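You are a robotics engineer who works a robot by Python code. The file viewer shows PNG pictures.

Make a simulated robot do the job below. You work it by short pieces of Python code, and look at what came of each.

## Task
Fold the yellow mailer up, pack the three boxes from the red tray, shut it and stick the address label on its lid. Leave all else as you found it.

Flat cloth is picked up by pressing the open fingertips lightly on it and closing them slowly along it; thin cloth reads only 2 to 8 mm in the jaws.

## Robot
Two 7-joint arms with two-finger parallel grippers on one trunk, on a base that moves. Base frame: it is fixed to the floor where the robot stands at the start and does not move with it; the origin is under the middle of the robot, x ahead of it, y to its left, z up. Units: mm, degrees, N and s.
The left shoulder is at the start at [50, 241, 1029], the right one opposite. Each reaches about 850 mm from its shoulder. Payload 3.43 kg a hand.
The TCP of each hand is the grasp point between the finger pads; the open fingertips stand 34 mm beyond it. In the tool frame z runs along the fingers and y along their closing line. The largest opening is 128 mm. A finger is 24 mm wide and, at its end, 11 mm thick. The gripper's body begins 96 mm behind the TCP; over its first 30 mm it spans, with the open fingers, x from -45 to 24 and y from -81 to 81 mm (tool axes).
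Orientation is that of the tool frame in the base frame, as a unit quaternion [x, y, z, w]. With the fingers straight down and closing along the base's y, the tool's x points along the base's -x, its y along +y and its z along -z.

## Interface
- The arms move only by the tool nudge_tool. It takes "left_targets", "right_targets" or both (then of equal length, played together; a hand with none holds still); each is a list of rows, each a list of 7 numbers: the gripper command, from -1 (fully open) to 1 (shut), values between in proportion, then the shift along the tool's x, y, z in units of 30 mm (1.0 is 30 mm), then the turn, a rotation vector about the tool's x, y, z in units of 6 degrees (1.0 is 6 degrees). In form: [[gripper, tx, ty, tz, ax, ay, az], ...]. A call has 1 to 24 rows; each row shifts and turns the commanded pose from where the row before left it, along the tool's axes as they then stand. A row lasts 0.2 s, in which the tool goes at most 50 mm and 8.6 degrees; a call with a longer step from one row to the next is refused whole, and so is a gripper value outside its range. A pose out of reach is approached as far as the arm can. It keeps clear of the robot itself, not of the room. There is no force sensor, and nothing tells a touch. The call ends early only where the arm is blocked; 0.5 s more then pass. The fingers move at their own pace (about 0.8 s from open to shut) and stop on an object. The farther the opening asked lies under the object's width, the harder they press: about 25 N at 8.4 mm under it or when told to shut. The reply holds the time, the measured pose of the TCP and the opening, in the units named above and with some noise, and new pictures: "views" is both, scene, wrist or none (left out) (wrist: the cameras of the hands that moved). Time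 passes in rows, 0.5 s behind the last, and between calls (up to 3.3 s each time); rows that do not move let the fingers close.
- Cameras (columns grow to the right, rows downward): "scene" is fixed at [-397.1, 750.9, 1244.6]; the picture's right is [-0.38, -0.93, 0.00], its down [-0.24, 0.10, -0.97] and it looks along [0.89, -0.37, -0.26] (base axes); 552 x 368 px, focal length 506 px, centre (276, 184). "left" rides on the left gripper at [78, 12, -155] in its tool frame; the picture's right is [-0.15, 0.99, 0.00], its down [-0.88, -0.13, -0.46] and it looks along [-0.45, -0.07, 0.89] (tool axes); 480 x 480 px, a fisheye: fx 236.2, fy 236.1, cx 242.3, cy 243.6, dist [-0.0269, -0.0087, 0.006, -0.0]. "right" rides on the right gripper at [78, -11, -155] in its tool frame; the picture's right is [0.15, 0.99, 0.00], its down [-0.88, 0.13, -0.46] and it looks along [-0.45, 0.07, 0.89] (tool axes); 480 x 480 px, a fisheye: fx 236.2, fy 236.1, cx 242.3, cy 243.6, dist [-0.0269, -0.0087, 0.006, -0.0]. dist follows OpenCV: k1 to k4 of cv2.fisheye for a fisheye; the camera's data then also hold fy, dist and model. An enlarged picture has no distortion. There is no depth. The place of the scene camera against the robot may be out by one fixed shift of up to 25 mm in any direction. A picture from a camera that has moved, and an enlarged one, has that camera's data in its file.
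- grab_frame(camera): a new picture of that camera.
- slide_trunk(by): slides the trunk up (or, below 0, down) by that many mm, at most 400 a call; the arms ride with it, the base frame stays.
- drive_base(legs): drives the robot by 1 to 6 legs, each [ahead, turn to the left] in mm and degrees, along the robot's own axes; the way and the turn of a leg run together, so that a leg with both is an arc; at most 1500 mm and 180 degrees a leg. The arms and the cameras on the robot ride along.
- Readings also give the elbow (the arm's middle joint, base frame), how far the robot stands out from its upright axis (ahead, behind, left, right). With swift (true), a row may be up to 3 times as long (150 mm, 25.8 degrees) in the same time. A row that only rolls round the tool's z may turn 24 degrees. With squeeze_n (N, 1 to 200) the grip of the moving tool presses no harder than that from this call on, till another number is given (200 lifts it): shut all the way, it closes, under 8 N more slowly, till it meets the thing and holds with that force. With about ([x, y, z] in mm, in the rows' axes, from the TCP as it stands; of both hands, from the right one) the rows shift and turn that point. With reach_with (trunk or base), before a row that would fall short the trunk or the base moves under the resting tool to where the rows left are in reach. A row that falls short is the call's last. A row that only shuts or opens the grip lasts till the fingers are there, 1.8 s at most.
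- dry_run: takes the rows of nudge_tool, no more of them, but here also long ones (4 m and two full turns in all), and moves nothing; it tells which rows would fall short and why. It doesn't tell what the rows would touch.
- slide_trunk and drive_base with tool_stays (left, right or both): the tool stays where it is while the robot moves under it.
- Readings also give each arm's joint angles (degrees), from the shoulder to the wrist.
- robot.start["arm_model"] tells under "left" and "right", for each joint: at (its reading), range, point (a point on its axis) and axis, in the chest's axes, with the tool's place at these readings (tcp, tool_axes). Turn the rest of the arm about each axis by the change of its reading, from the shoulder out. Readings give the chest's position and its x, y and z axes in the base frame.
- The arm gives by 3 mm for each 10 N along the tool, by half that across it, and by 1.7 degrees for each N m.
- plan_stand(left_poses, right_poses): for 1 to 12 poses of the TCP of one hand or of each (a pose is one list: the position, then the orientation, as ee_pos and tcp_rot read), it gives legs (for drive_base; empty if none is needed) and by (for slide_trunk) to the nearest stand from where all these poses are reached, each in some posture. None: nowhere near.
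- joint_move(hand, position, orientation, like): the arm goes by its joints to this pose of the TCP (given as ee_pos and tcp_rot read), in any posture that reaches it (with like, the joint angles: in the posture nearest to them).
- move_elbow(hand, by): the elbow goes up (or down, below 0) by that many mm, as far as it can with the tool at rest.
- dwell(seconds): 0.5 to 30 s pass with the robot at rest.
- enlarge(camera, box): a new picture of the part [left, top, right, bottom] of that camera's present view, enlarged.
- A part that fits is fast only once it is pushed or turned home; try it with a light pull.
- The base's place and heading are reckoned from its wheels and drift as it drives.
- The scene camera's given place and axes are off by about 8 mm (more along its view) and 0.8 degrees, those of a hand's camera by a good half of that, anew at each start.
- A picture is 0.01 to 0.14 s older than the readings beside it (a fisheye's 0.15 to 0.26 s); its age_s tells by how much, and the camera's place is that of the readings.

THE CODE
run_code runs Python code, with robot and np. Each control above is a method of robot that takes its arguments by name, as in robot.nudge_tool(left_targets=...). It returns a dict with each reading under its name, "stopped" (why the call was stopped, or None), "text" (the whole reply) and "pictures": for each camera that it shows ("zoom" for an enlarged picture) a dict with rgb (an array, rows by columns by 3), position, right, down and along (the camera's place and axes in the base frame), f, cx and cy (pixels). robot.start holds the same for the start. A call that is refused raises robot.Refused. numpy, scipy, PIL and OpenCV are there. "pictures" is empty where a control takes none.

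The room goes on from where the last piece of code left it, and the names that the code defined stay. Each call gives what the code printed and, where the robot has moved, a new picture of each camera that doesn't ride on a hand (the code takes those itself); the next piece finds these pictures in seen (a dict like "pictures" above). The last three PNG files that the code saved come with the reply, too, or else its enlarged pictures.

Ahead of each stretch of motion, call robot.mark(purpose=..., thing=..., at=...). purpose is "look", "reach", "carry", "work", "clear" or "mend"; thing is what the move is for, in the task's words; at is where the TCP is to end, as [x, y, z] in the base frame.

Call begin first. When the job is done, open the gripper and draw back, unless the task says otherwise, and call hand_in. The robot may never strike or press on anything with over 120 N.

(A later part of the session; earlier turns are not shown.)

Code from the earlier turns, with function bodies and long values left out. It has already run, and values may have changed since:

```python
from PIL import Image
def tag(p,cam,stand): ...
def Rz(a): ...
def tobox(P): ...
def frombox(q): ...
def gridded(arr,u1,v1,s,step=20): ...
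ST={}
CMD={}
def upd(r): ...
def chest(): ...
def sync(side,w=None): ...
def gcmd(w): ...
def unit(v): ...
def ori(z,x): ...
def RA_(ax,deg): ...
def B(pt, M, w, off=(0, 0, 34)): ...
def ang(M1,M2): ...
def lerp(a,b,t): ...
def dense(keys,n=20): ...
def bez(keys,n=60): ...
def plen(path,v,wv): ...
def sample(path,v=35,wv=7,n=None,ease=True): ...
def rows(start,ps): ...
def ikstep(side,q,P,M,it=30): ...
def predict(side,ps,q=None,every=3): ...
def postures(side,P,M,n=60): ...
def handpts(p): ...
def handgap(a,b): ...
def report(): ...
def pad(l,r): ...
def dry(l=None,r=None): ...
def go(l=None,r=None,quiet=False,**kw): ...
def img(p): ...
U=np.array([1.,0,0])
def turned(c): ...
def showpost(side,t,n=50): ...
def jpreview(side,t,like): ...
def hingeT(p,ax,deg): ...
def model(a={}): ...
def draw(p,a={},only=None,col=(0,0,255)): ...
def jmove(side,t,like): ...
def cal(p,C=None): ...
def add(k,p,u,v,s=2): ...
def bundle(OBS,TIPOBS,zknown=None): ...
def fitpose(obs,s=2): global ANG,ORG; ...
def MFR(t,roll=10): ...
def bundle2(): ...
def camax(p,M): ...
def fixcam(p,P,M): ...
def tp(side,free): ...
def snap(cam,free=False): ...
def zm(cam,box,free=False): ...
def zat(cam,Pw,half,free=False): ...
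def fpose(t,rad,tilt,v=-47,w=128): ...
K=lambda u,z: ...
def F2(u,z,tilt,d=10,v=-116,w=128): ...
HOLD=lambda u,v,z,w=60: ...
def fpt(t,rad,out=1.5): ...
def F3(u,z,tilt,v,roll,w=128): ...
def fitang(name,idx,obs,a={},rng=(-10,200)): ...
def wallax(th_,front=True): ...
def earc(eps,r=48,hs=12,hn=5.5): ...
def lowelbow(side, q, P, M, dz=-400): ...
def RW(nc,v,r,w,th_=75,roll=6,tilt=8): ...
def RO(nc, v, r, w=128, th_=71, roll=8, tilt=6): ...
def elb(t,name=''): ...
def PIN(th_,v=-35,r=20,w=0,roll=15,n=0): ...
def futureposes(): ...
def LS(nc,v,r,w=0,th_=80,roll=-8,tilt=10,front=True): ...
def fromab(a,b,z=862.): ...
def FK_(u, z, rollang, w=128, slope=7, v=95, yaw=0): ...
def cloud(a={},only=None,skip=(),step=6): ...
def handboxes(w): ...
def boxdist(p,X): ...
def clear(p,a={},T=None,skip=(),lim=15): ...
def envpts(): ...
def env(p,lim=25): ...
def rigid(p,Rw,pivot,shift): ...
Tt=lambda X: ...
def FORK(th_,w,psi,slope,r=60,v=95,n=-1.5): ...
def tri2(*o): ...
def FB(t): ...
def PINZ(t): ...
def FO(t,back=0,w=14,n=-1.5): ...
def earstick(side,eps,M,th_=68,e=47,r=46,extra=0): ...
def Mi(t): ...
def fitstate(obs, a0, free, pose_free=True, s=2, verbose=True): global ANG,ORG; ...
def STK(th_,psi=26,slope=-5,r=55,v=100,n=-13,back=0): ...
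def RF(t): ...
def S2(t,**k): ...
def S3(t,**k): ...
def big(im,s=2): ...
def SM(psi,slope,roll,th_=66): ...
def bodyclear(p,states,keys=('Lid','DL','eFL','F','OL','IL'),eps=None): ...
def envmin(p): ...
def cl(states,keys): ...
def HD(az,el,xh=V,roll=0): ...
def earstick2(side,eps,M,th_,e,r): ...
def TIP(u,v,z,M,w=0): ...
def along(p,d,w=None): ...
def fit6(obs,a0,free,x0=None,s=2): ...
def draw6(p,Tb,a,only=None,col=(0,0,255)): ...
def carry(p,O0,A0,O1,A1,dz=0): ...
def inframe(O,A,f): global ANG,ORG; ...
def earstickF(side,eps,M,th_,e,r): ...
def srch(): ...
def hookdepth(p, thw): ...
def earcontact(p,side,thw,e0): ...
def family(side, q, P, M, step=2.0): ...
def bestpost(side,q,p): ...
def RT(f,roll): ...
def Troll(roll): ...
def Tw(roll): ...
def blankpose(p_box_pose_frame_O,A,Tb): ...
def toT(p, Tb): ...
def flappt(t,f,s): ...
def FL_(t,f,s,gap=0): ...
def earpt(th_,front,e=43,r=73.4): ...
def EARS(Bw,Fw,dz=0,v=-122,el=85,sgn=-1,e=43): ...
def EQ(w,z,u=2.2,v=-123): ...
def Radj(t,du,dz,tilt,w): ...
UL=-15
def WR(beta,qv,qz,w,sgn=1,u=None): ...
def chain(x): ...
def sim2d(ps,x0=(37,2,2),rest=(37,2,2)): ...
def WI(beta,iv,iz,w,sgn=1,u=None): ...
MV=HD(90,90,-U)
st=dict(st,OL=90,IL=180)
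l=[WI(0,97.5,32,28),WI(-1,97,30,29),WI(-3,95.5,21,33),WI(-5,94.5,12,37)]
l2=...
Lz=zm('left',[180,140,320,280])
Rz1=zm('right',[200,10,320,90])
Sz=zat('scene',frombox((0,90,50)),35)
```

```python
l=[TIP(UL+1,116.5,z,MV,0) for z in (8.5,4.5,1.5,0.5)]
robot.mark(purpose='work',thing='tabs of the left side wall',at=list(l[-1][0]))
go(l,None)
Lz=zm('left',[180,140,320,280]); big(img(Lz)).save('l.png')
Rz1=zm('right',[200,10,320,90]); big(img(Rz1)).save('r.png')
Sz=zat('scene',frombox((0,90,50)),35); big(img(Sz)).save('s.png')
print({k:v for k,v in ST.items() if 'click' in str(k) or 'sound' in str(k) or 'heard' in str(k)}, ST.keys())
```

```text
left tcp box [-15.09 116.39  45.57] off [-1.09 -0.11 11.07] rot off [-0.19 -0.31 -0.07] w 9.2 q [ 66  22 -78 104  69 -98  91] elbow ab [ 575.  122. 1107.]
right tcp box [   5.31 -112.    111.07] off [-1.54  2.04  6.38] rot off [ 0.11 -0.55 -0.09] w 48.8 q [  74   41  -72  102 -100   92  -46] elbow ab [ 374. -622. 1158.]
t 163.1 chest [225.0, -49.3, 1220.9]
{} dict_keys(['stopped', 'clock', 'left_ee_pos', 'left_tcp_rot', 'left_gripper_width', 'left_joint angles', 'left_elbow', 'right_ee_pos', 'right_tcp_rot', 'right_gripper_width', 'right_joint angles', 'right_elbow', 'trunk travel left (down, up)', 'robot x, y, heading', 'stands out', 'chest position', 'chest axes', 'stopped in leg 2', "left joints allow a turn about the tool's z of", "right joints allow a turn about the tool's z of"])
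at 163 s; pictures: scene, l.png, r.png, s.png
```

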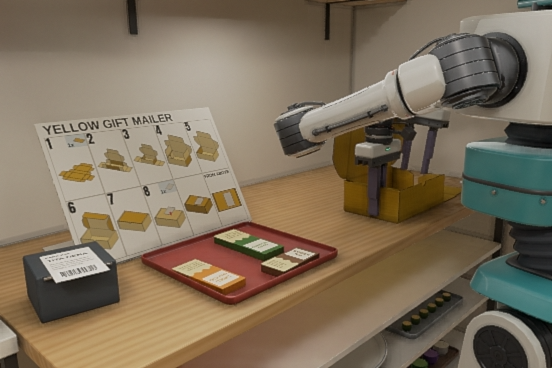

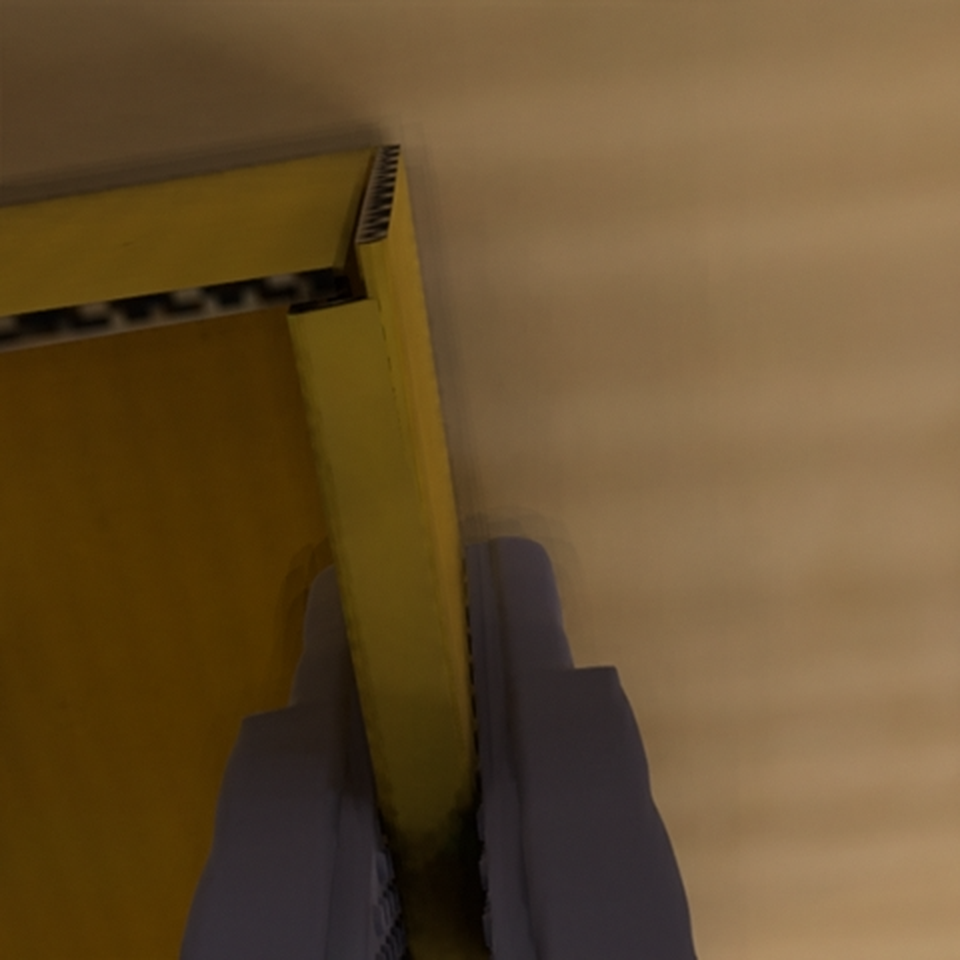

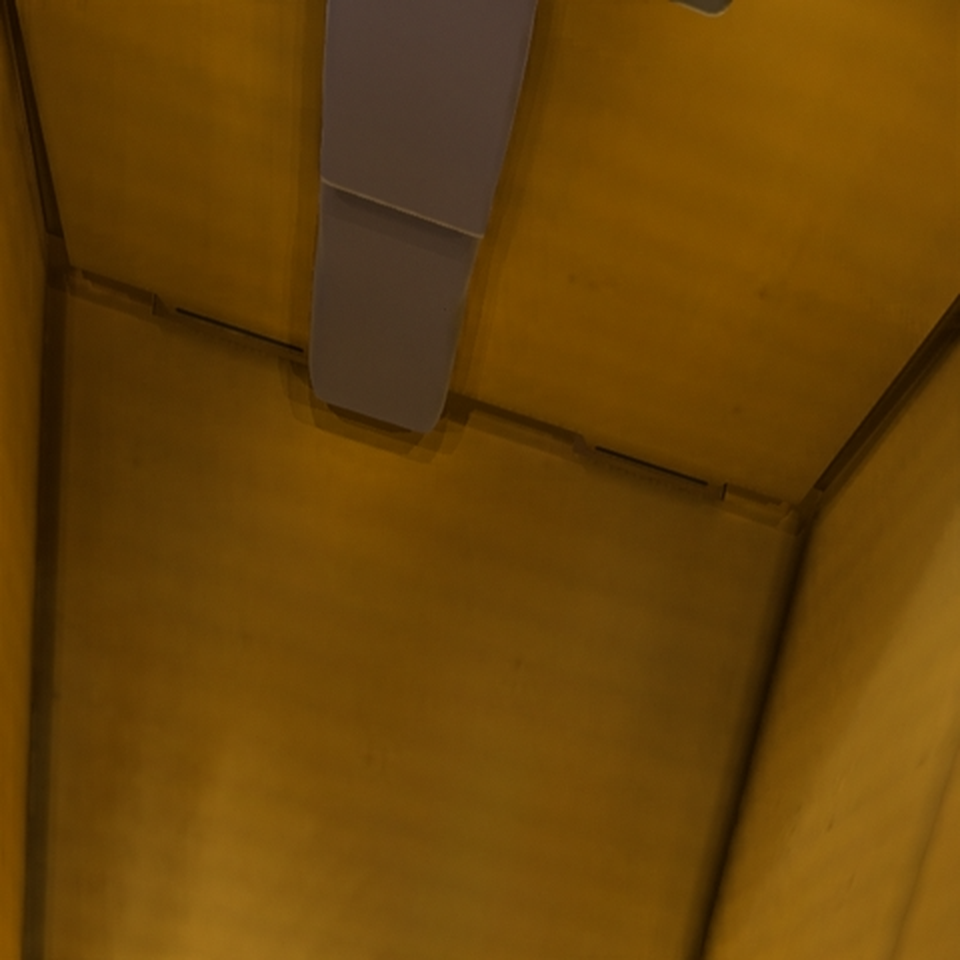

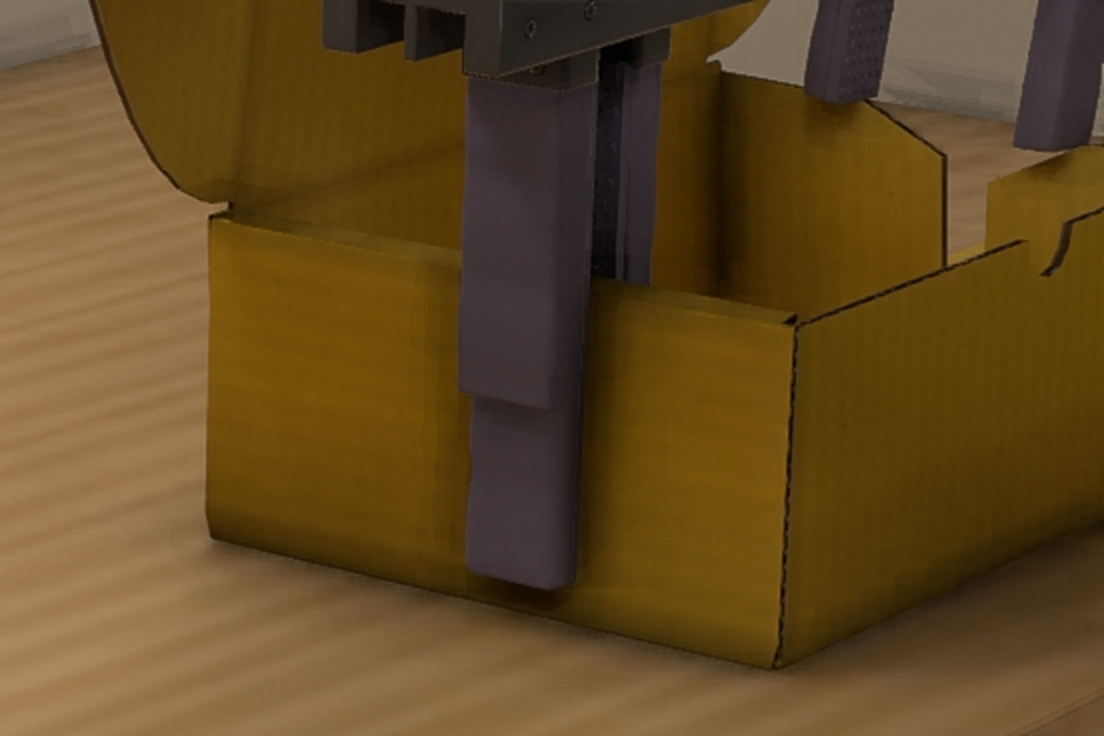

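```python
_nudge=robot.nudge_tool; LAST={}
_upd=upd
def upd(r):
    LAST['r']=r
    for ln in r.get('text','').split('\n'):
        if any(k in ln.lower() for k in ('click','sound','hear','snap','tear','crack')): print('TEXT:',ln)
    return _upd(r)
l=[TIP(UL+1,116.5,z,MV,0) for z in (3.5,3.0,2.5,2.5)]
go(l,None,squeeze_n=8)
print(LAST['r']['text'])
Rz1=zm('right',[200,10,320,90]); big(img(Rz1)).save('r.png')
Sz=zat('scene',frombox((0,90,50)),35); big(img(Sz)).save('s.png')
```

```text
left tcp box [-14.59 115.37  41.07] off [-0.59 -1.13  4.57] rot off [-0.24 -0.53 -0.18] w 9.7 q [ 66  23 -78 104  69 -97  91] elbow ab [ 571.  123. 1105.]
right tcp box [   5.49 -112.09  111.17] off [-1.36  1.95  6.48] rot off [ 0.15 -0.39 -0.08] w 48.8 q [  74   41  -72  102 -100   93  -46] elbow ab [ 374. -622. 1158.]
t 163.9 chest [226.0, -48.2, 1219.8]
clock: 163.9
left_ee_pos: [606.9, 91.3, 900.1]
left_tcp_rot: [-0.226, 0.974, -0.001, 0.005]
left_gripper_width: 9.7
left_joint angles: [66.0, 22.7, -78.0, 104.4, 68.7, -97.3, 91.4]
left_elbow: [463.3, 355.4, 1105.3]
right_ee_pos: [725.7, -103.7, 970.2]
right_tcp_rot: [0.521, 0.852, 0.056, -0.018]
right_gripper_width: 48.8
right_joint angles: [74.2, 40.8, -72.3, 101.5, -99.7, 92.6, -46.4]
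right_elbow: [603.5, -402.5, 1157.8]
left joints allow a turn about the tool's z of: [260.0, -90.0]
trunk travel left (down, up): [-390.0, 11.0]
robot x, y, heading: [226.0, -48.0, 12.6]
stands out: [538.0, 280.0, 402.0, 498.0]
chest position: [226.0, -48.2, 1219.8]
chest axes: [[0.9756, 0.2195, 0.0013], [-0.2195, 0.9756, -0.0001], [-0.0013, -0.0002, 1.0]]
at 164 s; pictures: scene, r.png, s.png
```

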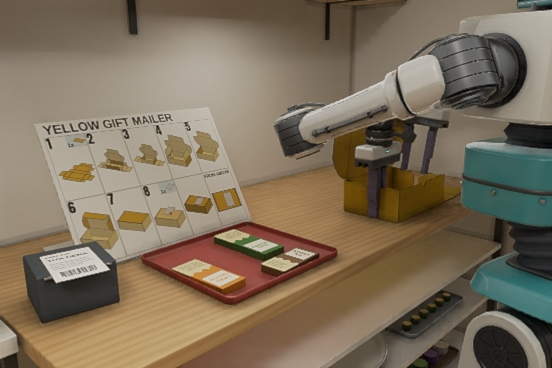

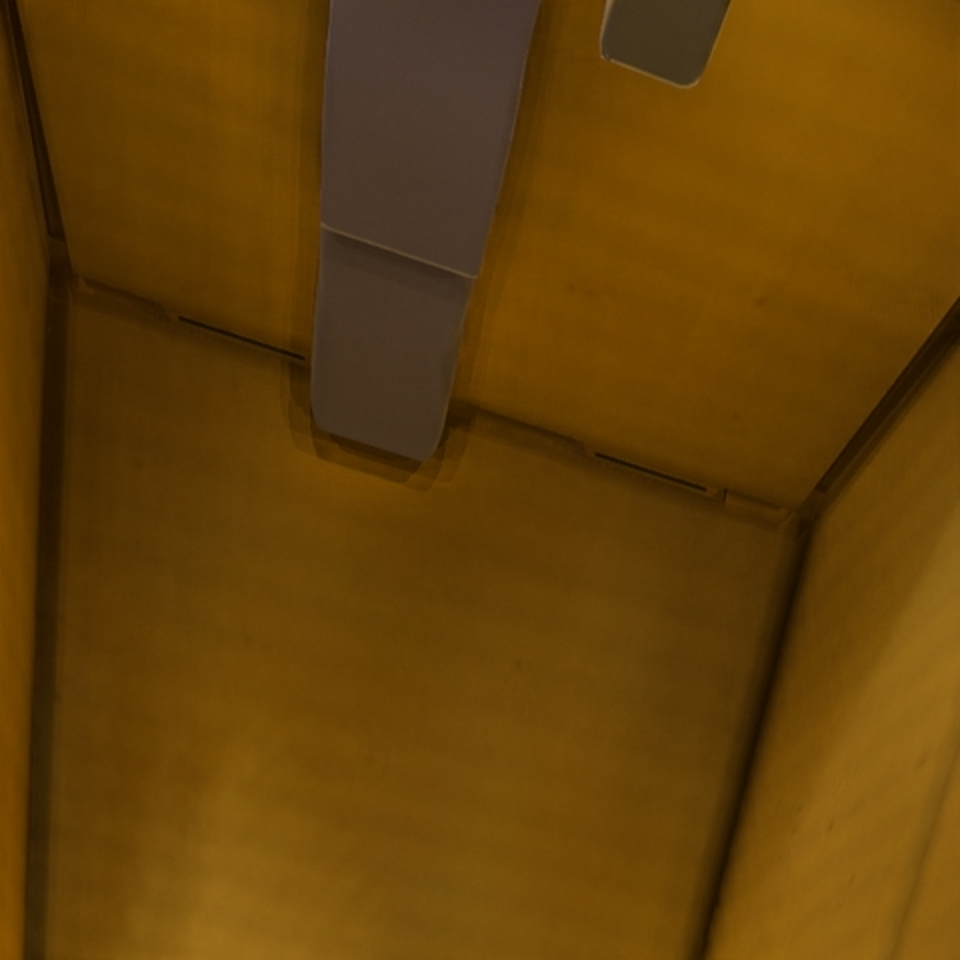

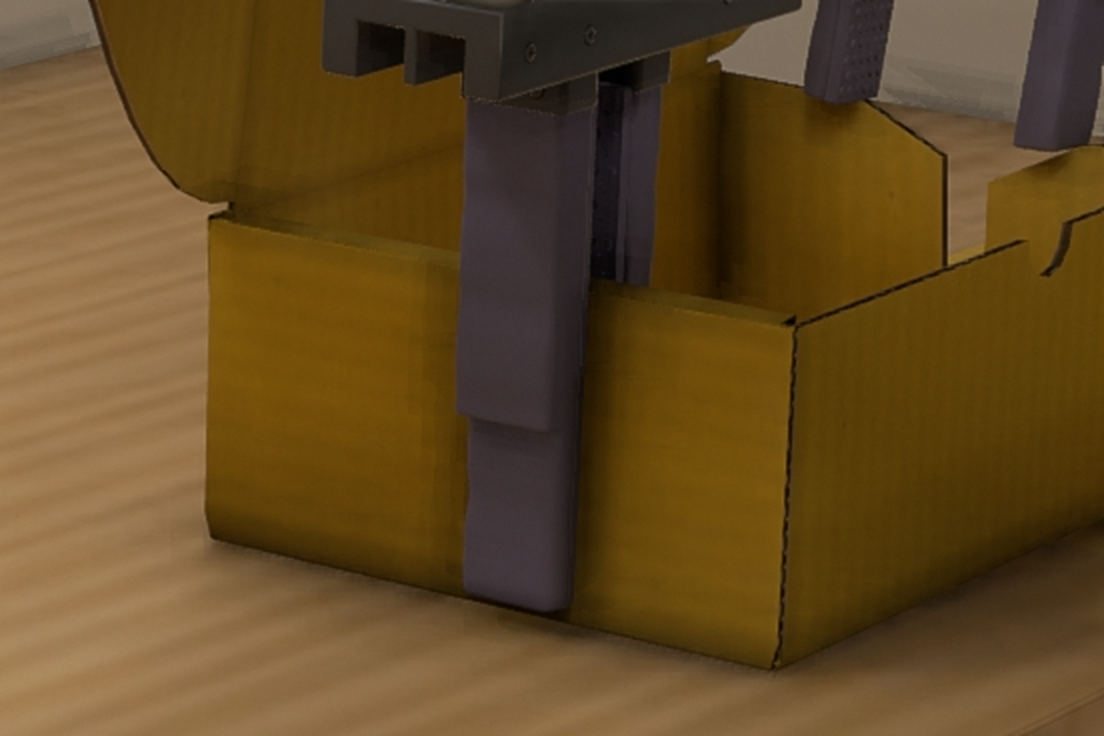

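```python
def enh(p,s=2,lo=1,hi=99.7):
    a=p['rgb'].astype(float); l_,h_=np.percentile(a[...,0],[lo,hi]); a=np.clip((a-l_*0.5)/(h_-l_*0.5),0,1)**0.8*255
    return big(Image.fromarray(a.astype(np.uint8)),s)
Z1=zat('right',frombox((40.6,114,5)),22); Z2=zat('right',frombox((-40.6,114,5)),22)
enh(Z1).save('r.png'); enh(Z2).save('l.png')
Z3=zat('scene',frombox((-75,118,78)),12); enh(Z3).save('s.png')
```

```text
at 164 s; pictures: r.png, l.png, s.png
```

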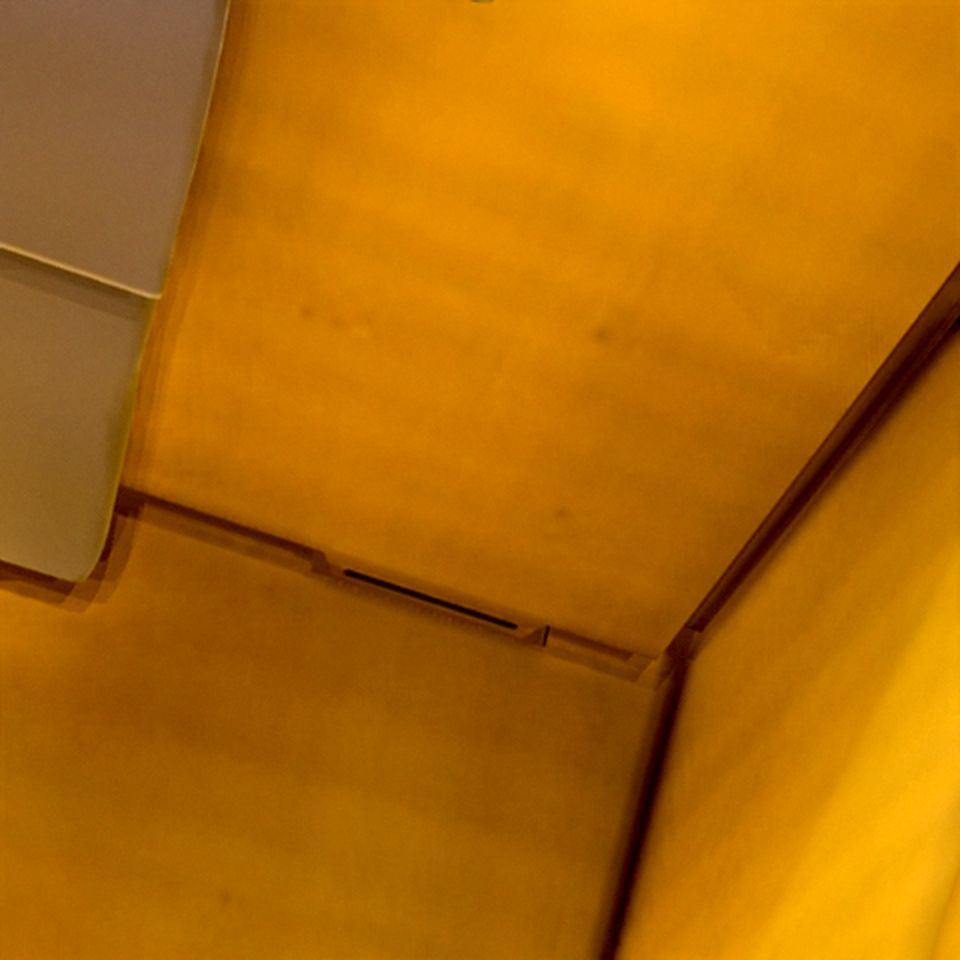

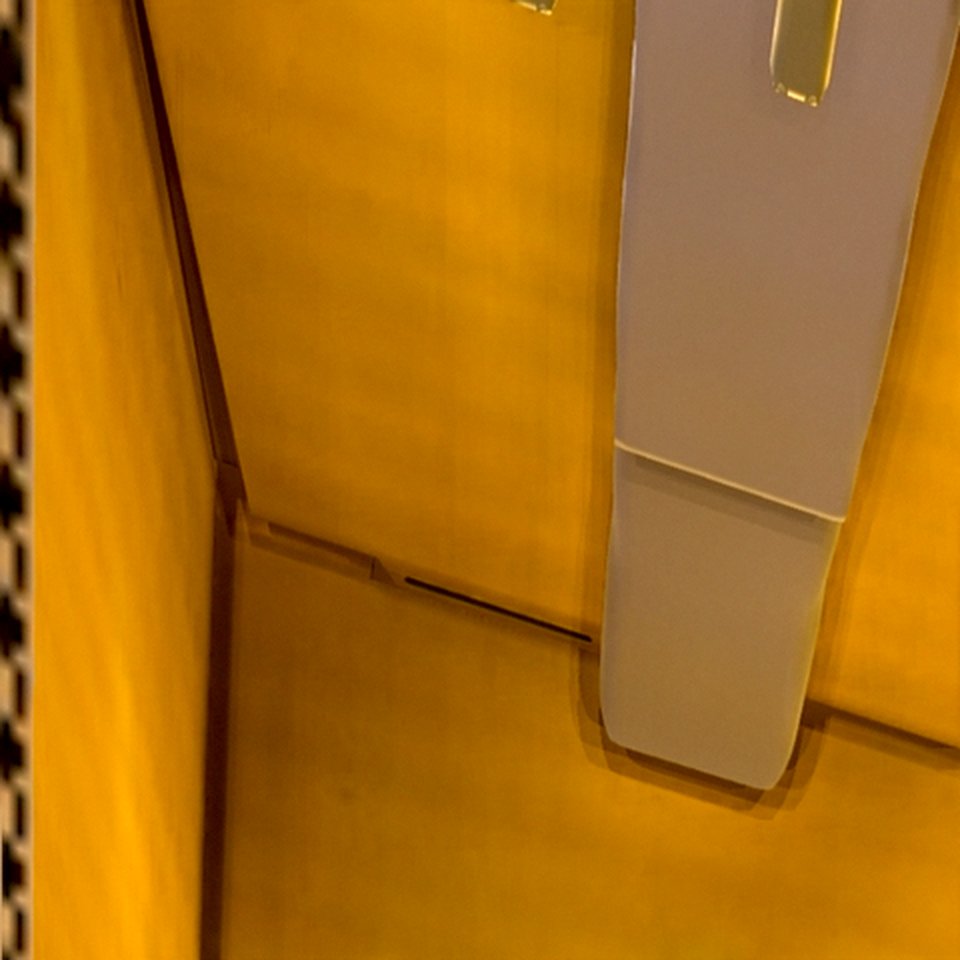

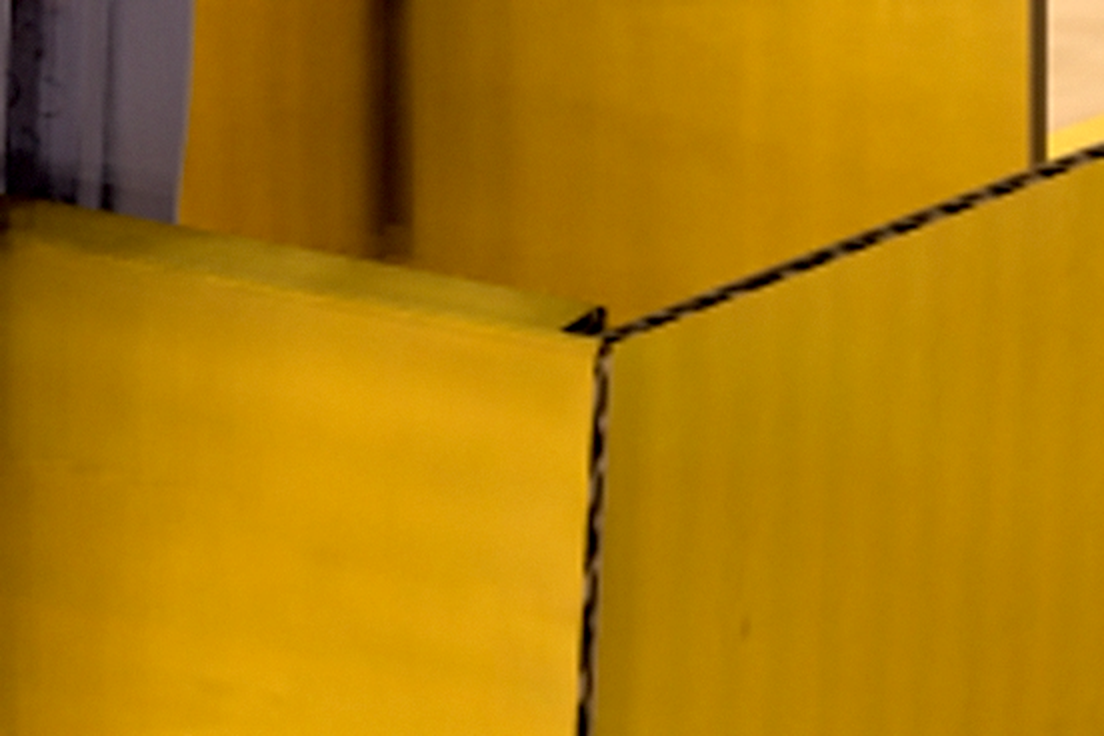

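```python
l=[TIP(UL+1,116.2,z,MV,0) for z in (2.5,0,-4,-8,-11,-12)]
go(l,None,squeeze_n=200)
Z1=zat('right',frombox((40.6,114,5)),22); Z2=zat('right',frombox((-40.6,114,5)),22)
enh(Z1).save('r.png'); enh(Z2).save('l.png')
Z3=zat('scene',frombox((-75,118,78)),12); enh(Z3).save('s.png')
```

```text
left tcp box [-13.65 115.24  36.27] off [ 0.35 -0.96 14.27] rot off [-0.02 -0.58 -0.29] w 8.9 q [ 66  22 -78 104  68 -97  91] elbow ab [ 573.  119. 1101.]
right tcp box [   5.31 -112.    111.17] off [-1.54  2.04  6.48] rot off [ 0.01 -0.62  0.  ] w 48.8 q [  74   41  -72  101 -100   92  -46] elbow ab [ 374. -622. 1158.]
t 165.2 chest [224.3, -49.3, 1220.0]
at 165 s; pictures: scene, r.png, l.png, s.png
```

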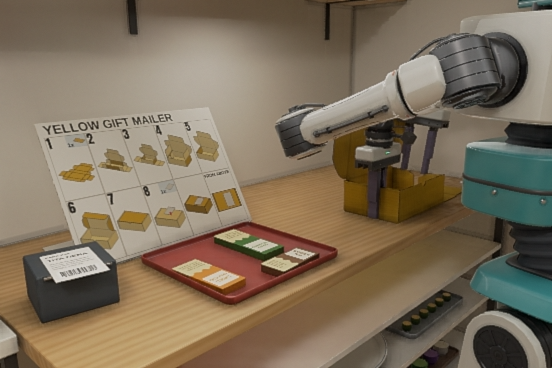

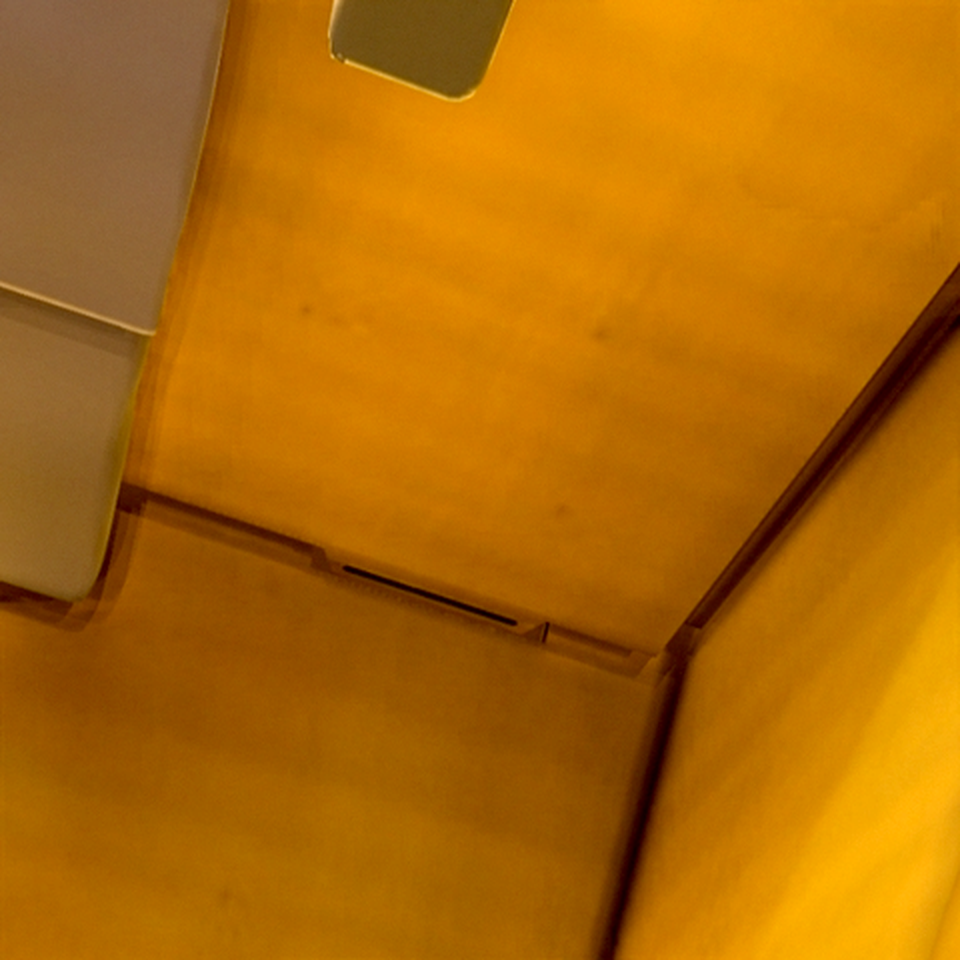

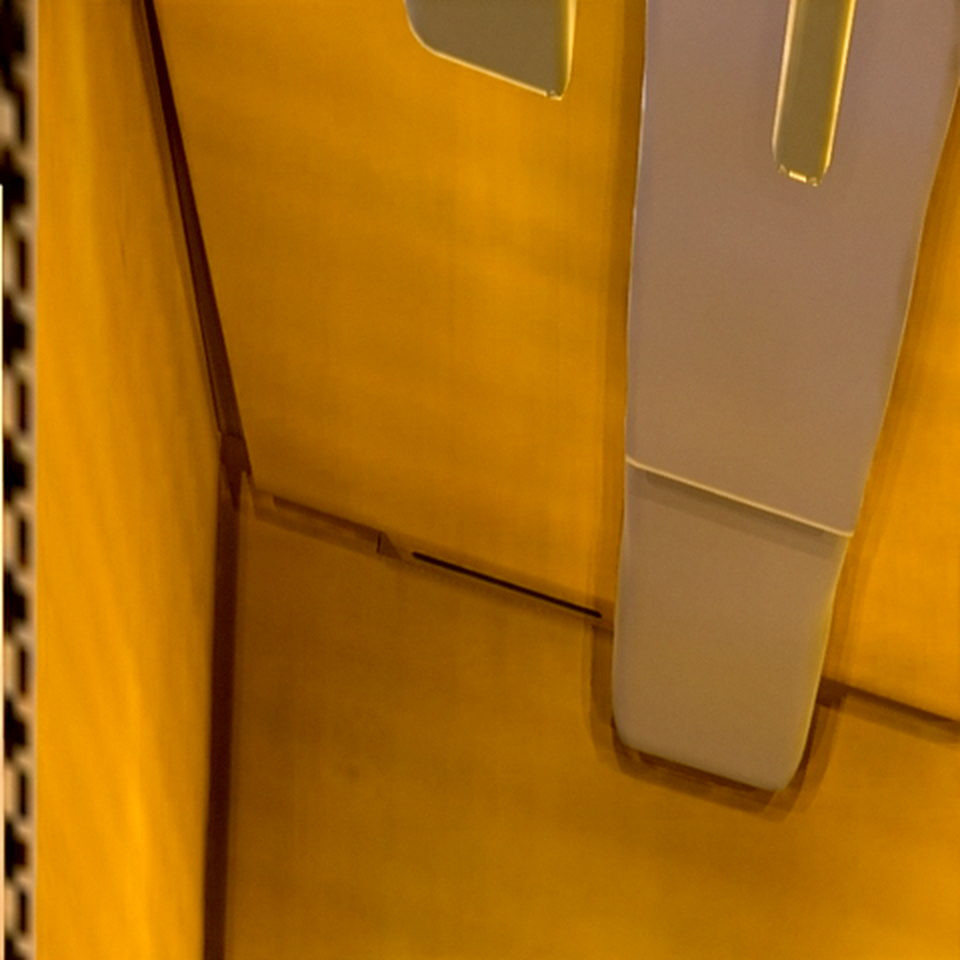

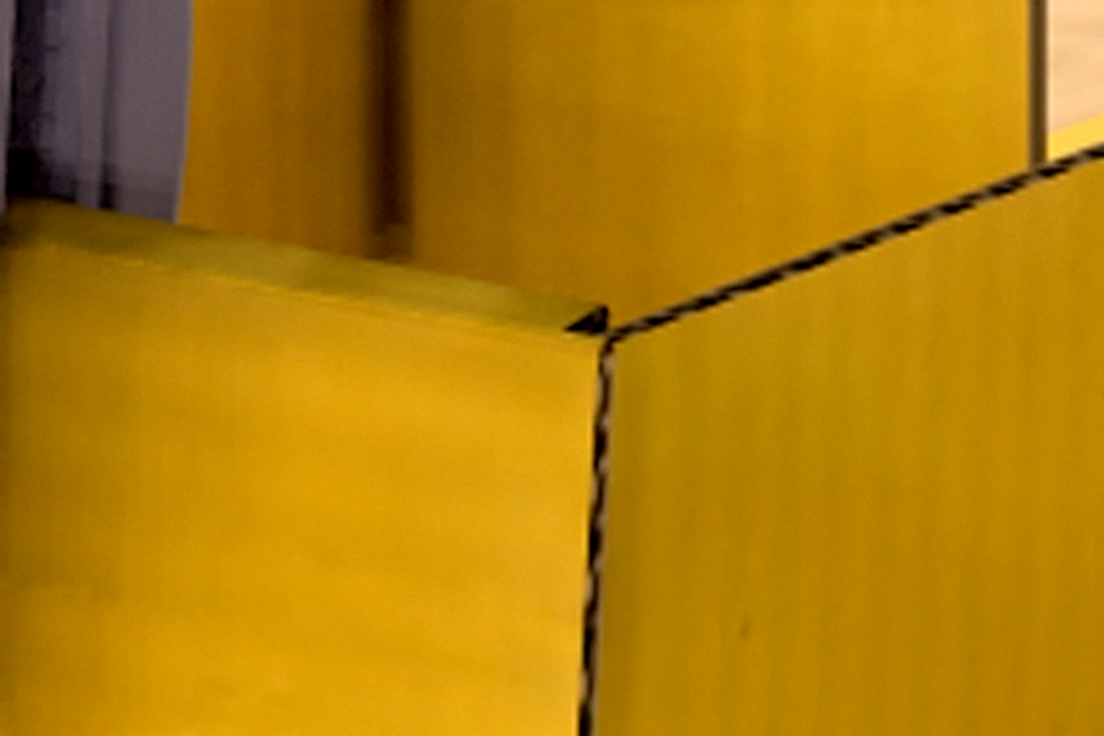

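```python
l=[TIP(UL+1,116,1,MV,0),TIP(UL+1,116,3,MV,22),TIP(UL+1,116,5,MV,22)]
go(l,None)
Z1=zat('right',frombox((40.6,114,5)),22); Z2=zat('right',frombox((-40.6,114,5)),22)
enh(Z1).save('r.png'); Lz=zm('left',[180,140,320,280]); big(img(Lz)).save('l.png')
Z3=zat('scene',frombox((-75,118,78)),12); enh(Z3).save('s.png')
```

```text
left tcp box [-14.19 116.62  36.87] off [-0.19  0.62 -2.13] rot off [-0.16 -0.2  -0.29] w 21.8 q [ 66  23 -78 104  68 -97  91] elbow ab [ 570.  123. 1103.]
right tcp box [   5.49 -112.09  111.17] off [-1.36  1.95  6.48] rot off [ 0.09 -0.3  -0.08] w 48.9 q [  74   41  -72  102 -100   93  -46] elbow ab [ 374. -622. 1158.]
t 166.2 chest [226.0, -48.7, 1218.8]
at 166 s; pictures: scene, r.png, l.png, s.png
```

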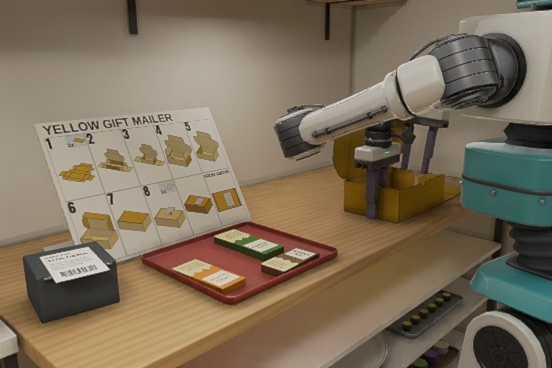

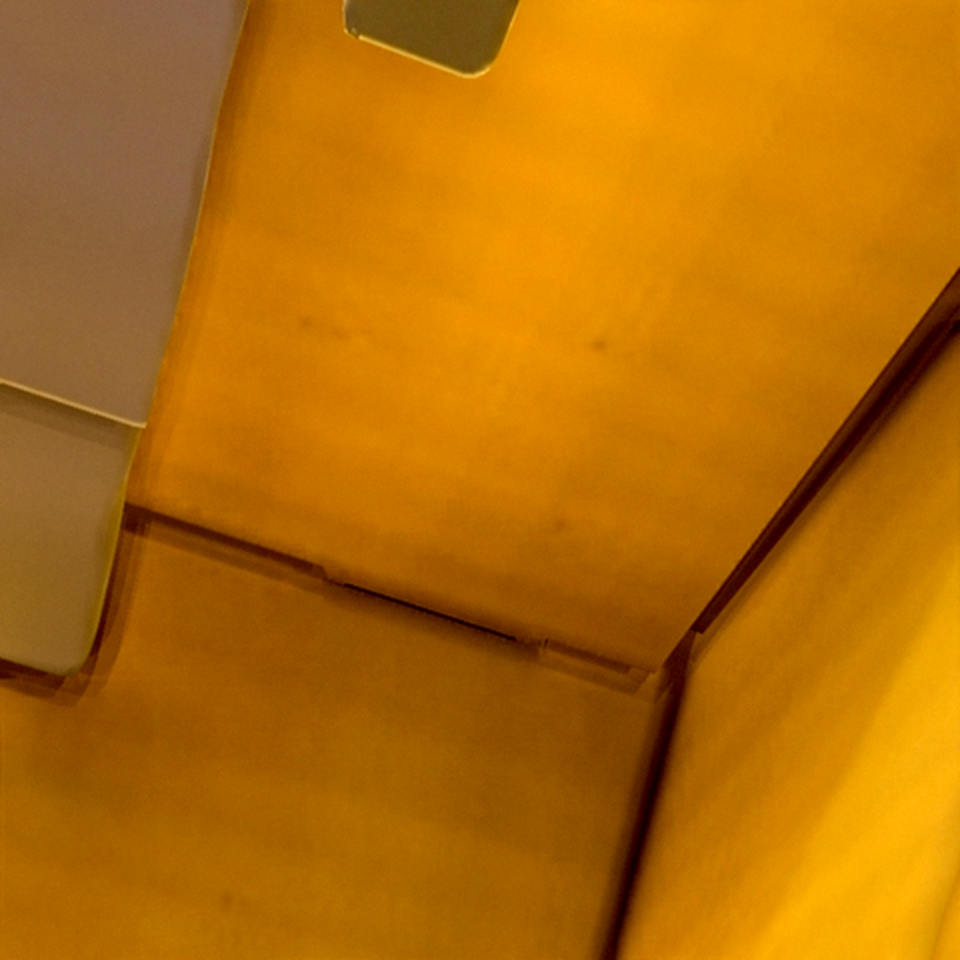

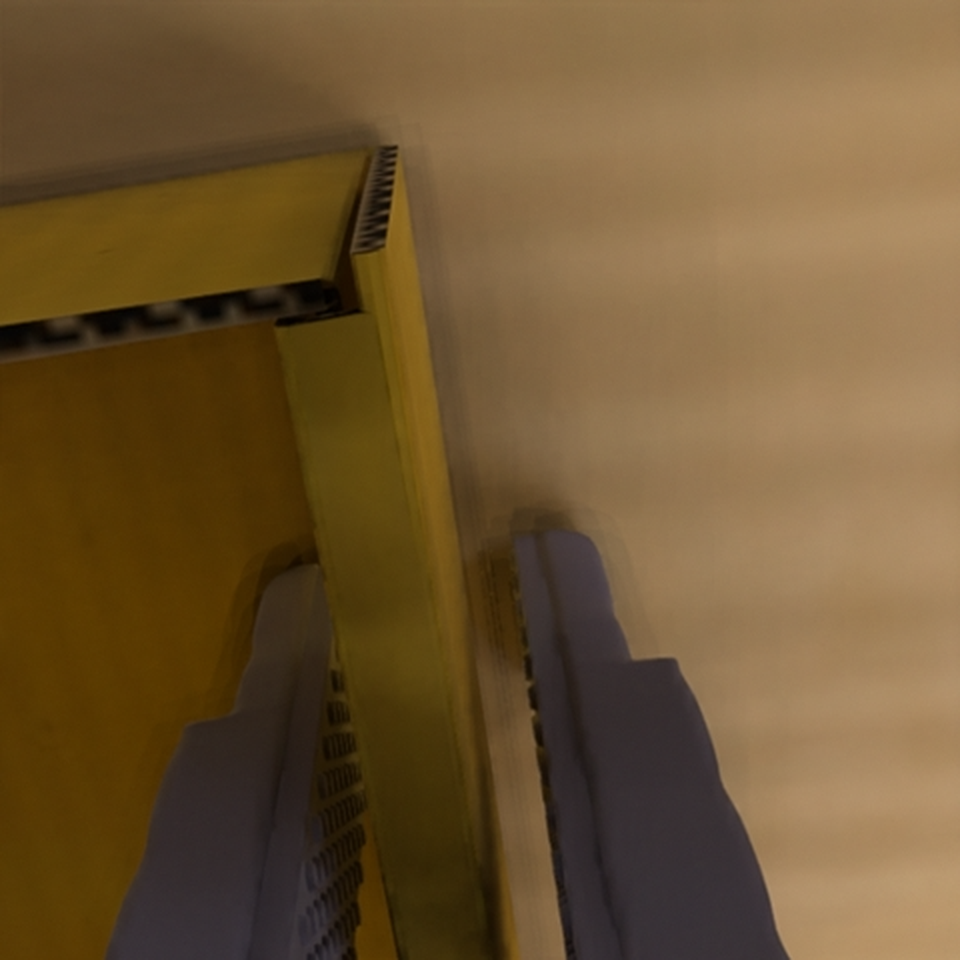

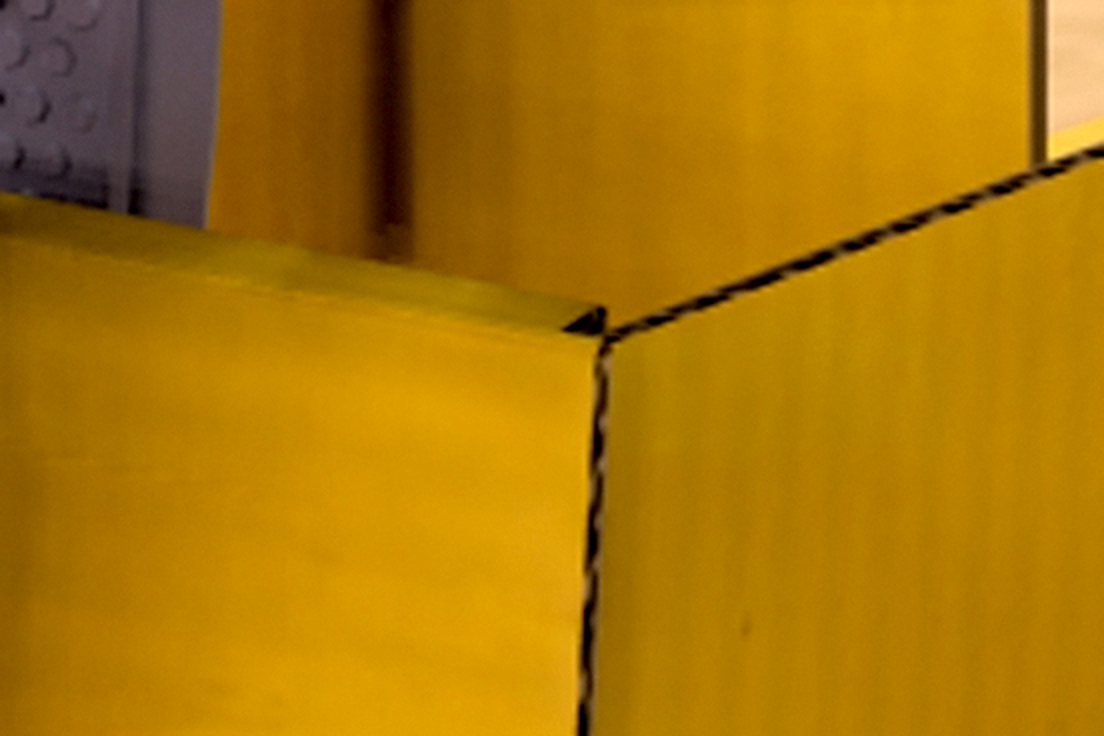

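```python
up=[TIP(UL+1,116.3,z,MV,24) for z in (25,55,82)]+[TIP(-9,120,94,MV,24),TIP(-4,129,95,MV,24),TIP(-2,131.5,88,MV,24),TIP(-2,131.5,81,MV,24),TIP(-2,131.5,76,MV,24),TIP(-2,131.5,73,MV,24)]
for p in up: print(np.round(tobox(p[0]+p[1][:,2]*34)),clear(p,st,skip=('OL','IL','slotL-40','slotL40','eFL','eBL'),lim=25),round(handgap(p,CMD['right'])))
predict('left',up,every=2)
go(up,None)
Z1=zat('right',frombox((40.6,114,5)),22); Z2=zat('right',frombox((-40.6,114,5)),22)
enh(Z1).save('r.png'); enh(Z2).save('l.png')
Z3=zat('scene',frombox((-40,118,78)),20); enh(Z3).save('s.png')
```

```text
[-14. 116.  25.] ['base/f- 22'] 74
[-14. 116.  55.] [] 66
[-14. 116.  82.] [] 65
[ -9. 120.  94.] [] 69
[ -4. 129.  95.] [] 78
[ -2. 132.  88.] [] 81
[ -2. 132.  81.] [] 80
[ -2. 132.  76.] [] 80
[ -2. 132.  73.] [] 80
left 0 [  67   22  -76  105   71 -100   92] err 0 elbow ab [ 574.  121. 1111.] wrist [ 588. -176. 1154.]
left 2 [  78   23  -78  106   81 -100   95] err 0 elbow ab [ 588.  121. 1162.] wrist [ 588. -176. 1211.]
left 4 [  80   25  -78  106   84 -100   93] err 0 elbow ab [ 588.  133. 1174.] wrist [ 598. -163. 1224.]
left 6 [ 79  26 -79 106  82 -99  92] err 0 elbow ab [ 587.  137. 1167.] wrist [ 600. -161. 1210.]
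left 8 [ 78  26 -79 106  81 -98  92] err 0 elbow ab [ 586.  137. 1164.] wrist [ 600. -161. 1202.]
left tcp box [ -1.33 130.23 115.57] off [ 0.67 -1.27  8.57] rot off [-0.77 -0.29 -0.29] w 23.9 q [ 79  26 -79 106  82 -98  92] elbow ab [ 587.  137. 1166.]
right tcp box [   5.31 -112.    111.17] off [-1.54  2.04  6.48] rot off [ 0.05 -0.45 -0.08] w 48.8 q [ 74  41 -72 102 -99  93 -46] elbow ab [ 378. -621. 1157.]
t 168.4 chest [225.4, -48.7, 1215.8]
at 168 s; pictures: scene, r.png, l.png, s.png
```

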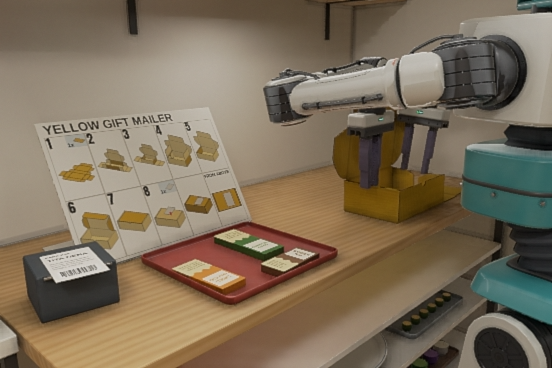

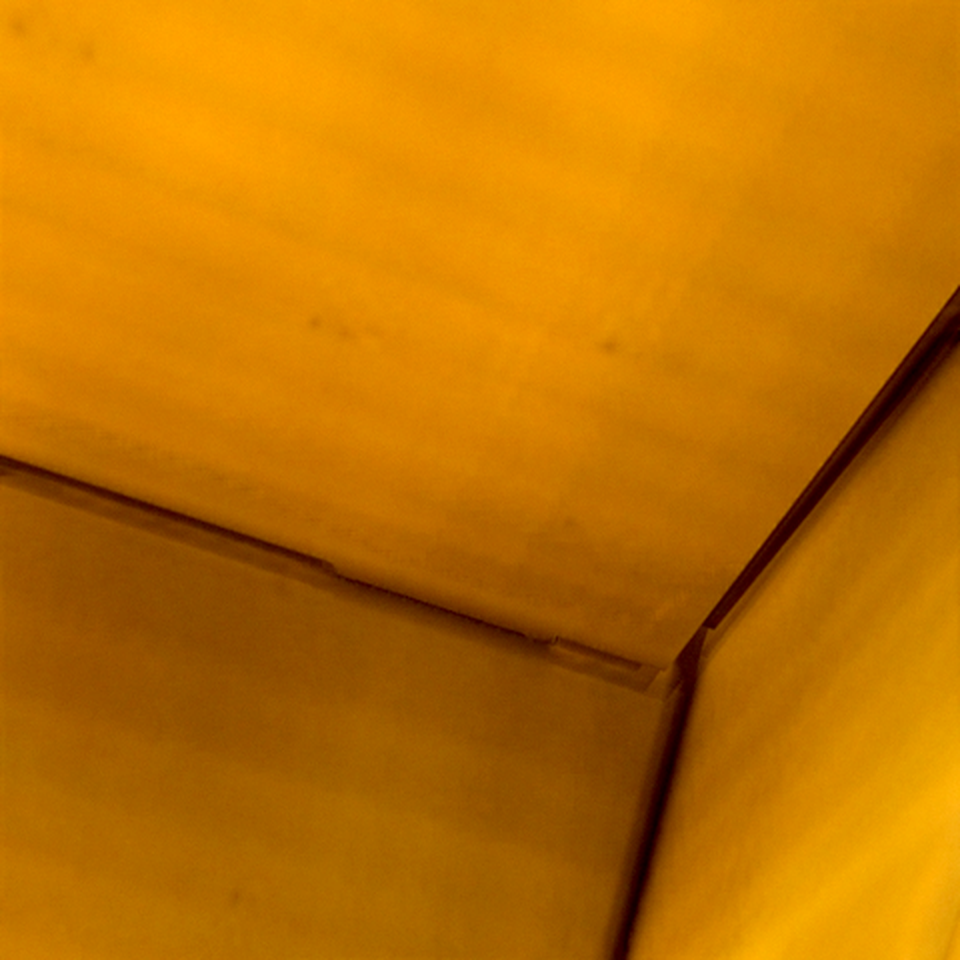

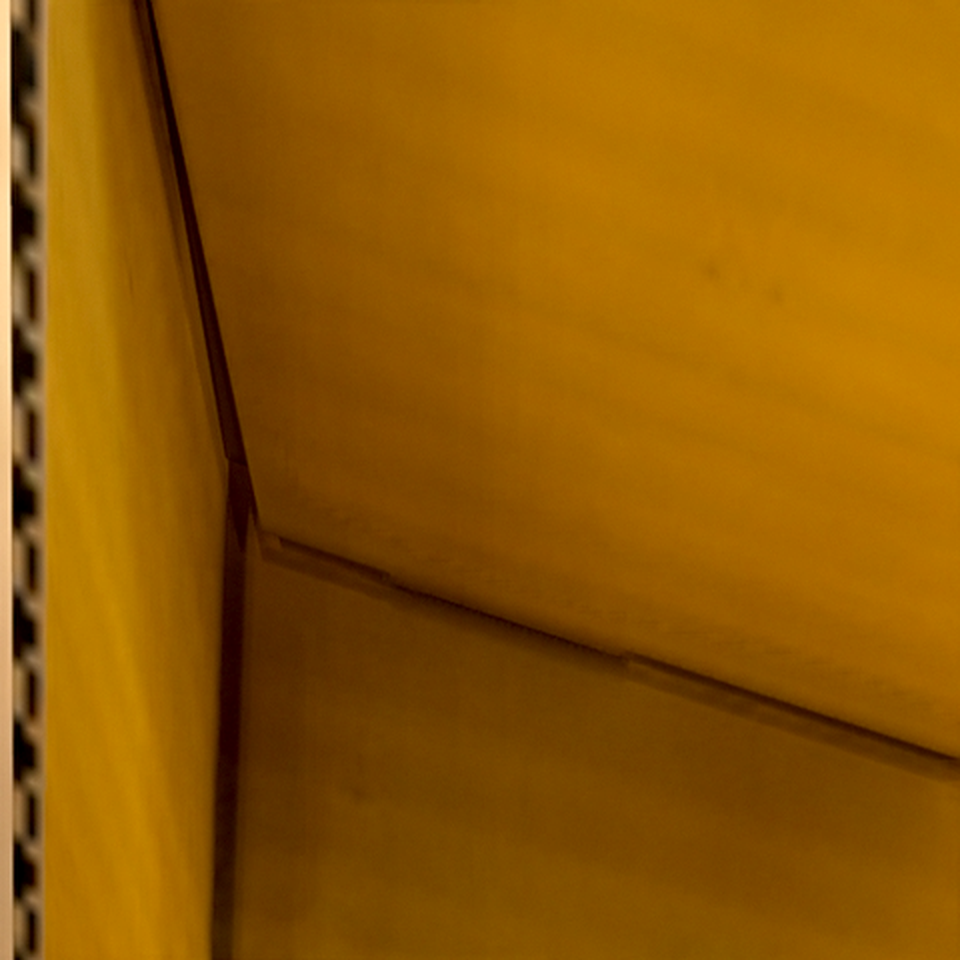

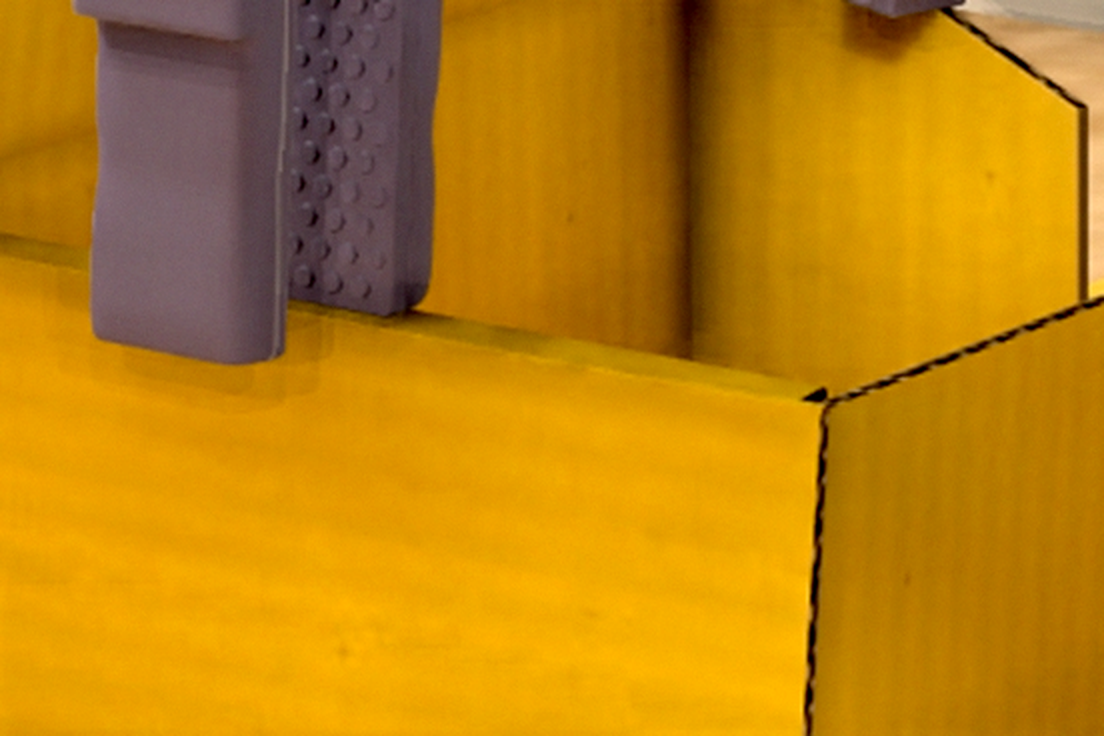

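```python
go([TIP(-2,132,70,MV,24),TIP(-2,132.5,67,MV,24)],None)
Z1=zat('right',frombox((40.6,114,5)),22); Z2=zat('right',frombox((-40.6,114,5)),22)
enh(Z1).save('r.png'); enh(Z2).save('l.png')
Z3=zat('scene',frombox((-40,118,78)),20); enh(Z3).save('s.png')
```

```text
left tcp box [ -1.73 130.54 114.97] off [ 0.27 -1.96 13.97] rot off [-1.08 -0.57 -0.29] w 24.0 q [ 79  27 -78 107  82 -98  92] elbow ab [ 589.  138. 1167.]
right tcp box [   5.31 -112.    111.17] off [-1.54  2.04  6.48] rot off [ 0.05 -0.45 -0.08] w 48.8 q [  74   41  -72  101 -100   93  -46] elbow ab [ 378. -621. 1157.]
t 169.0 chest [225.6, -47.7, 1215.4]
at 169 s; pictures: scene, r.png, l.png, s.png
```

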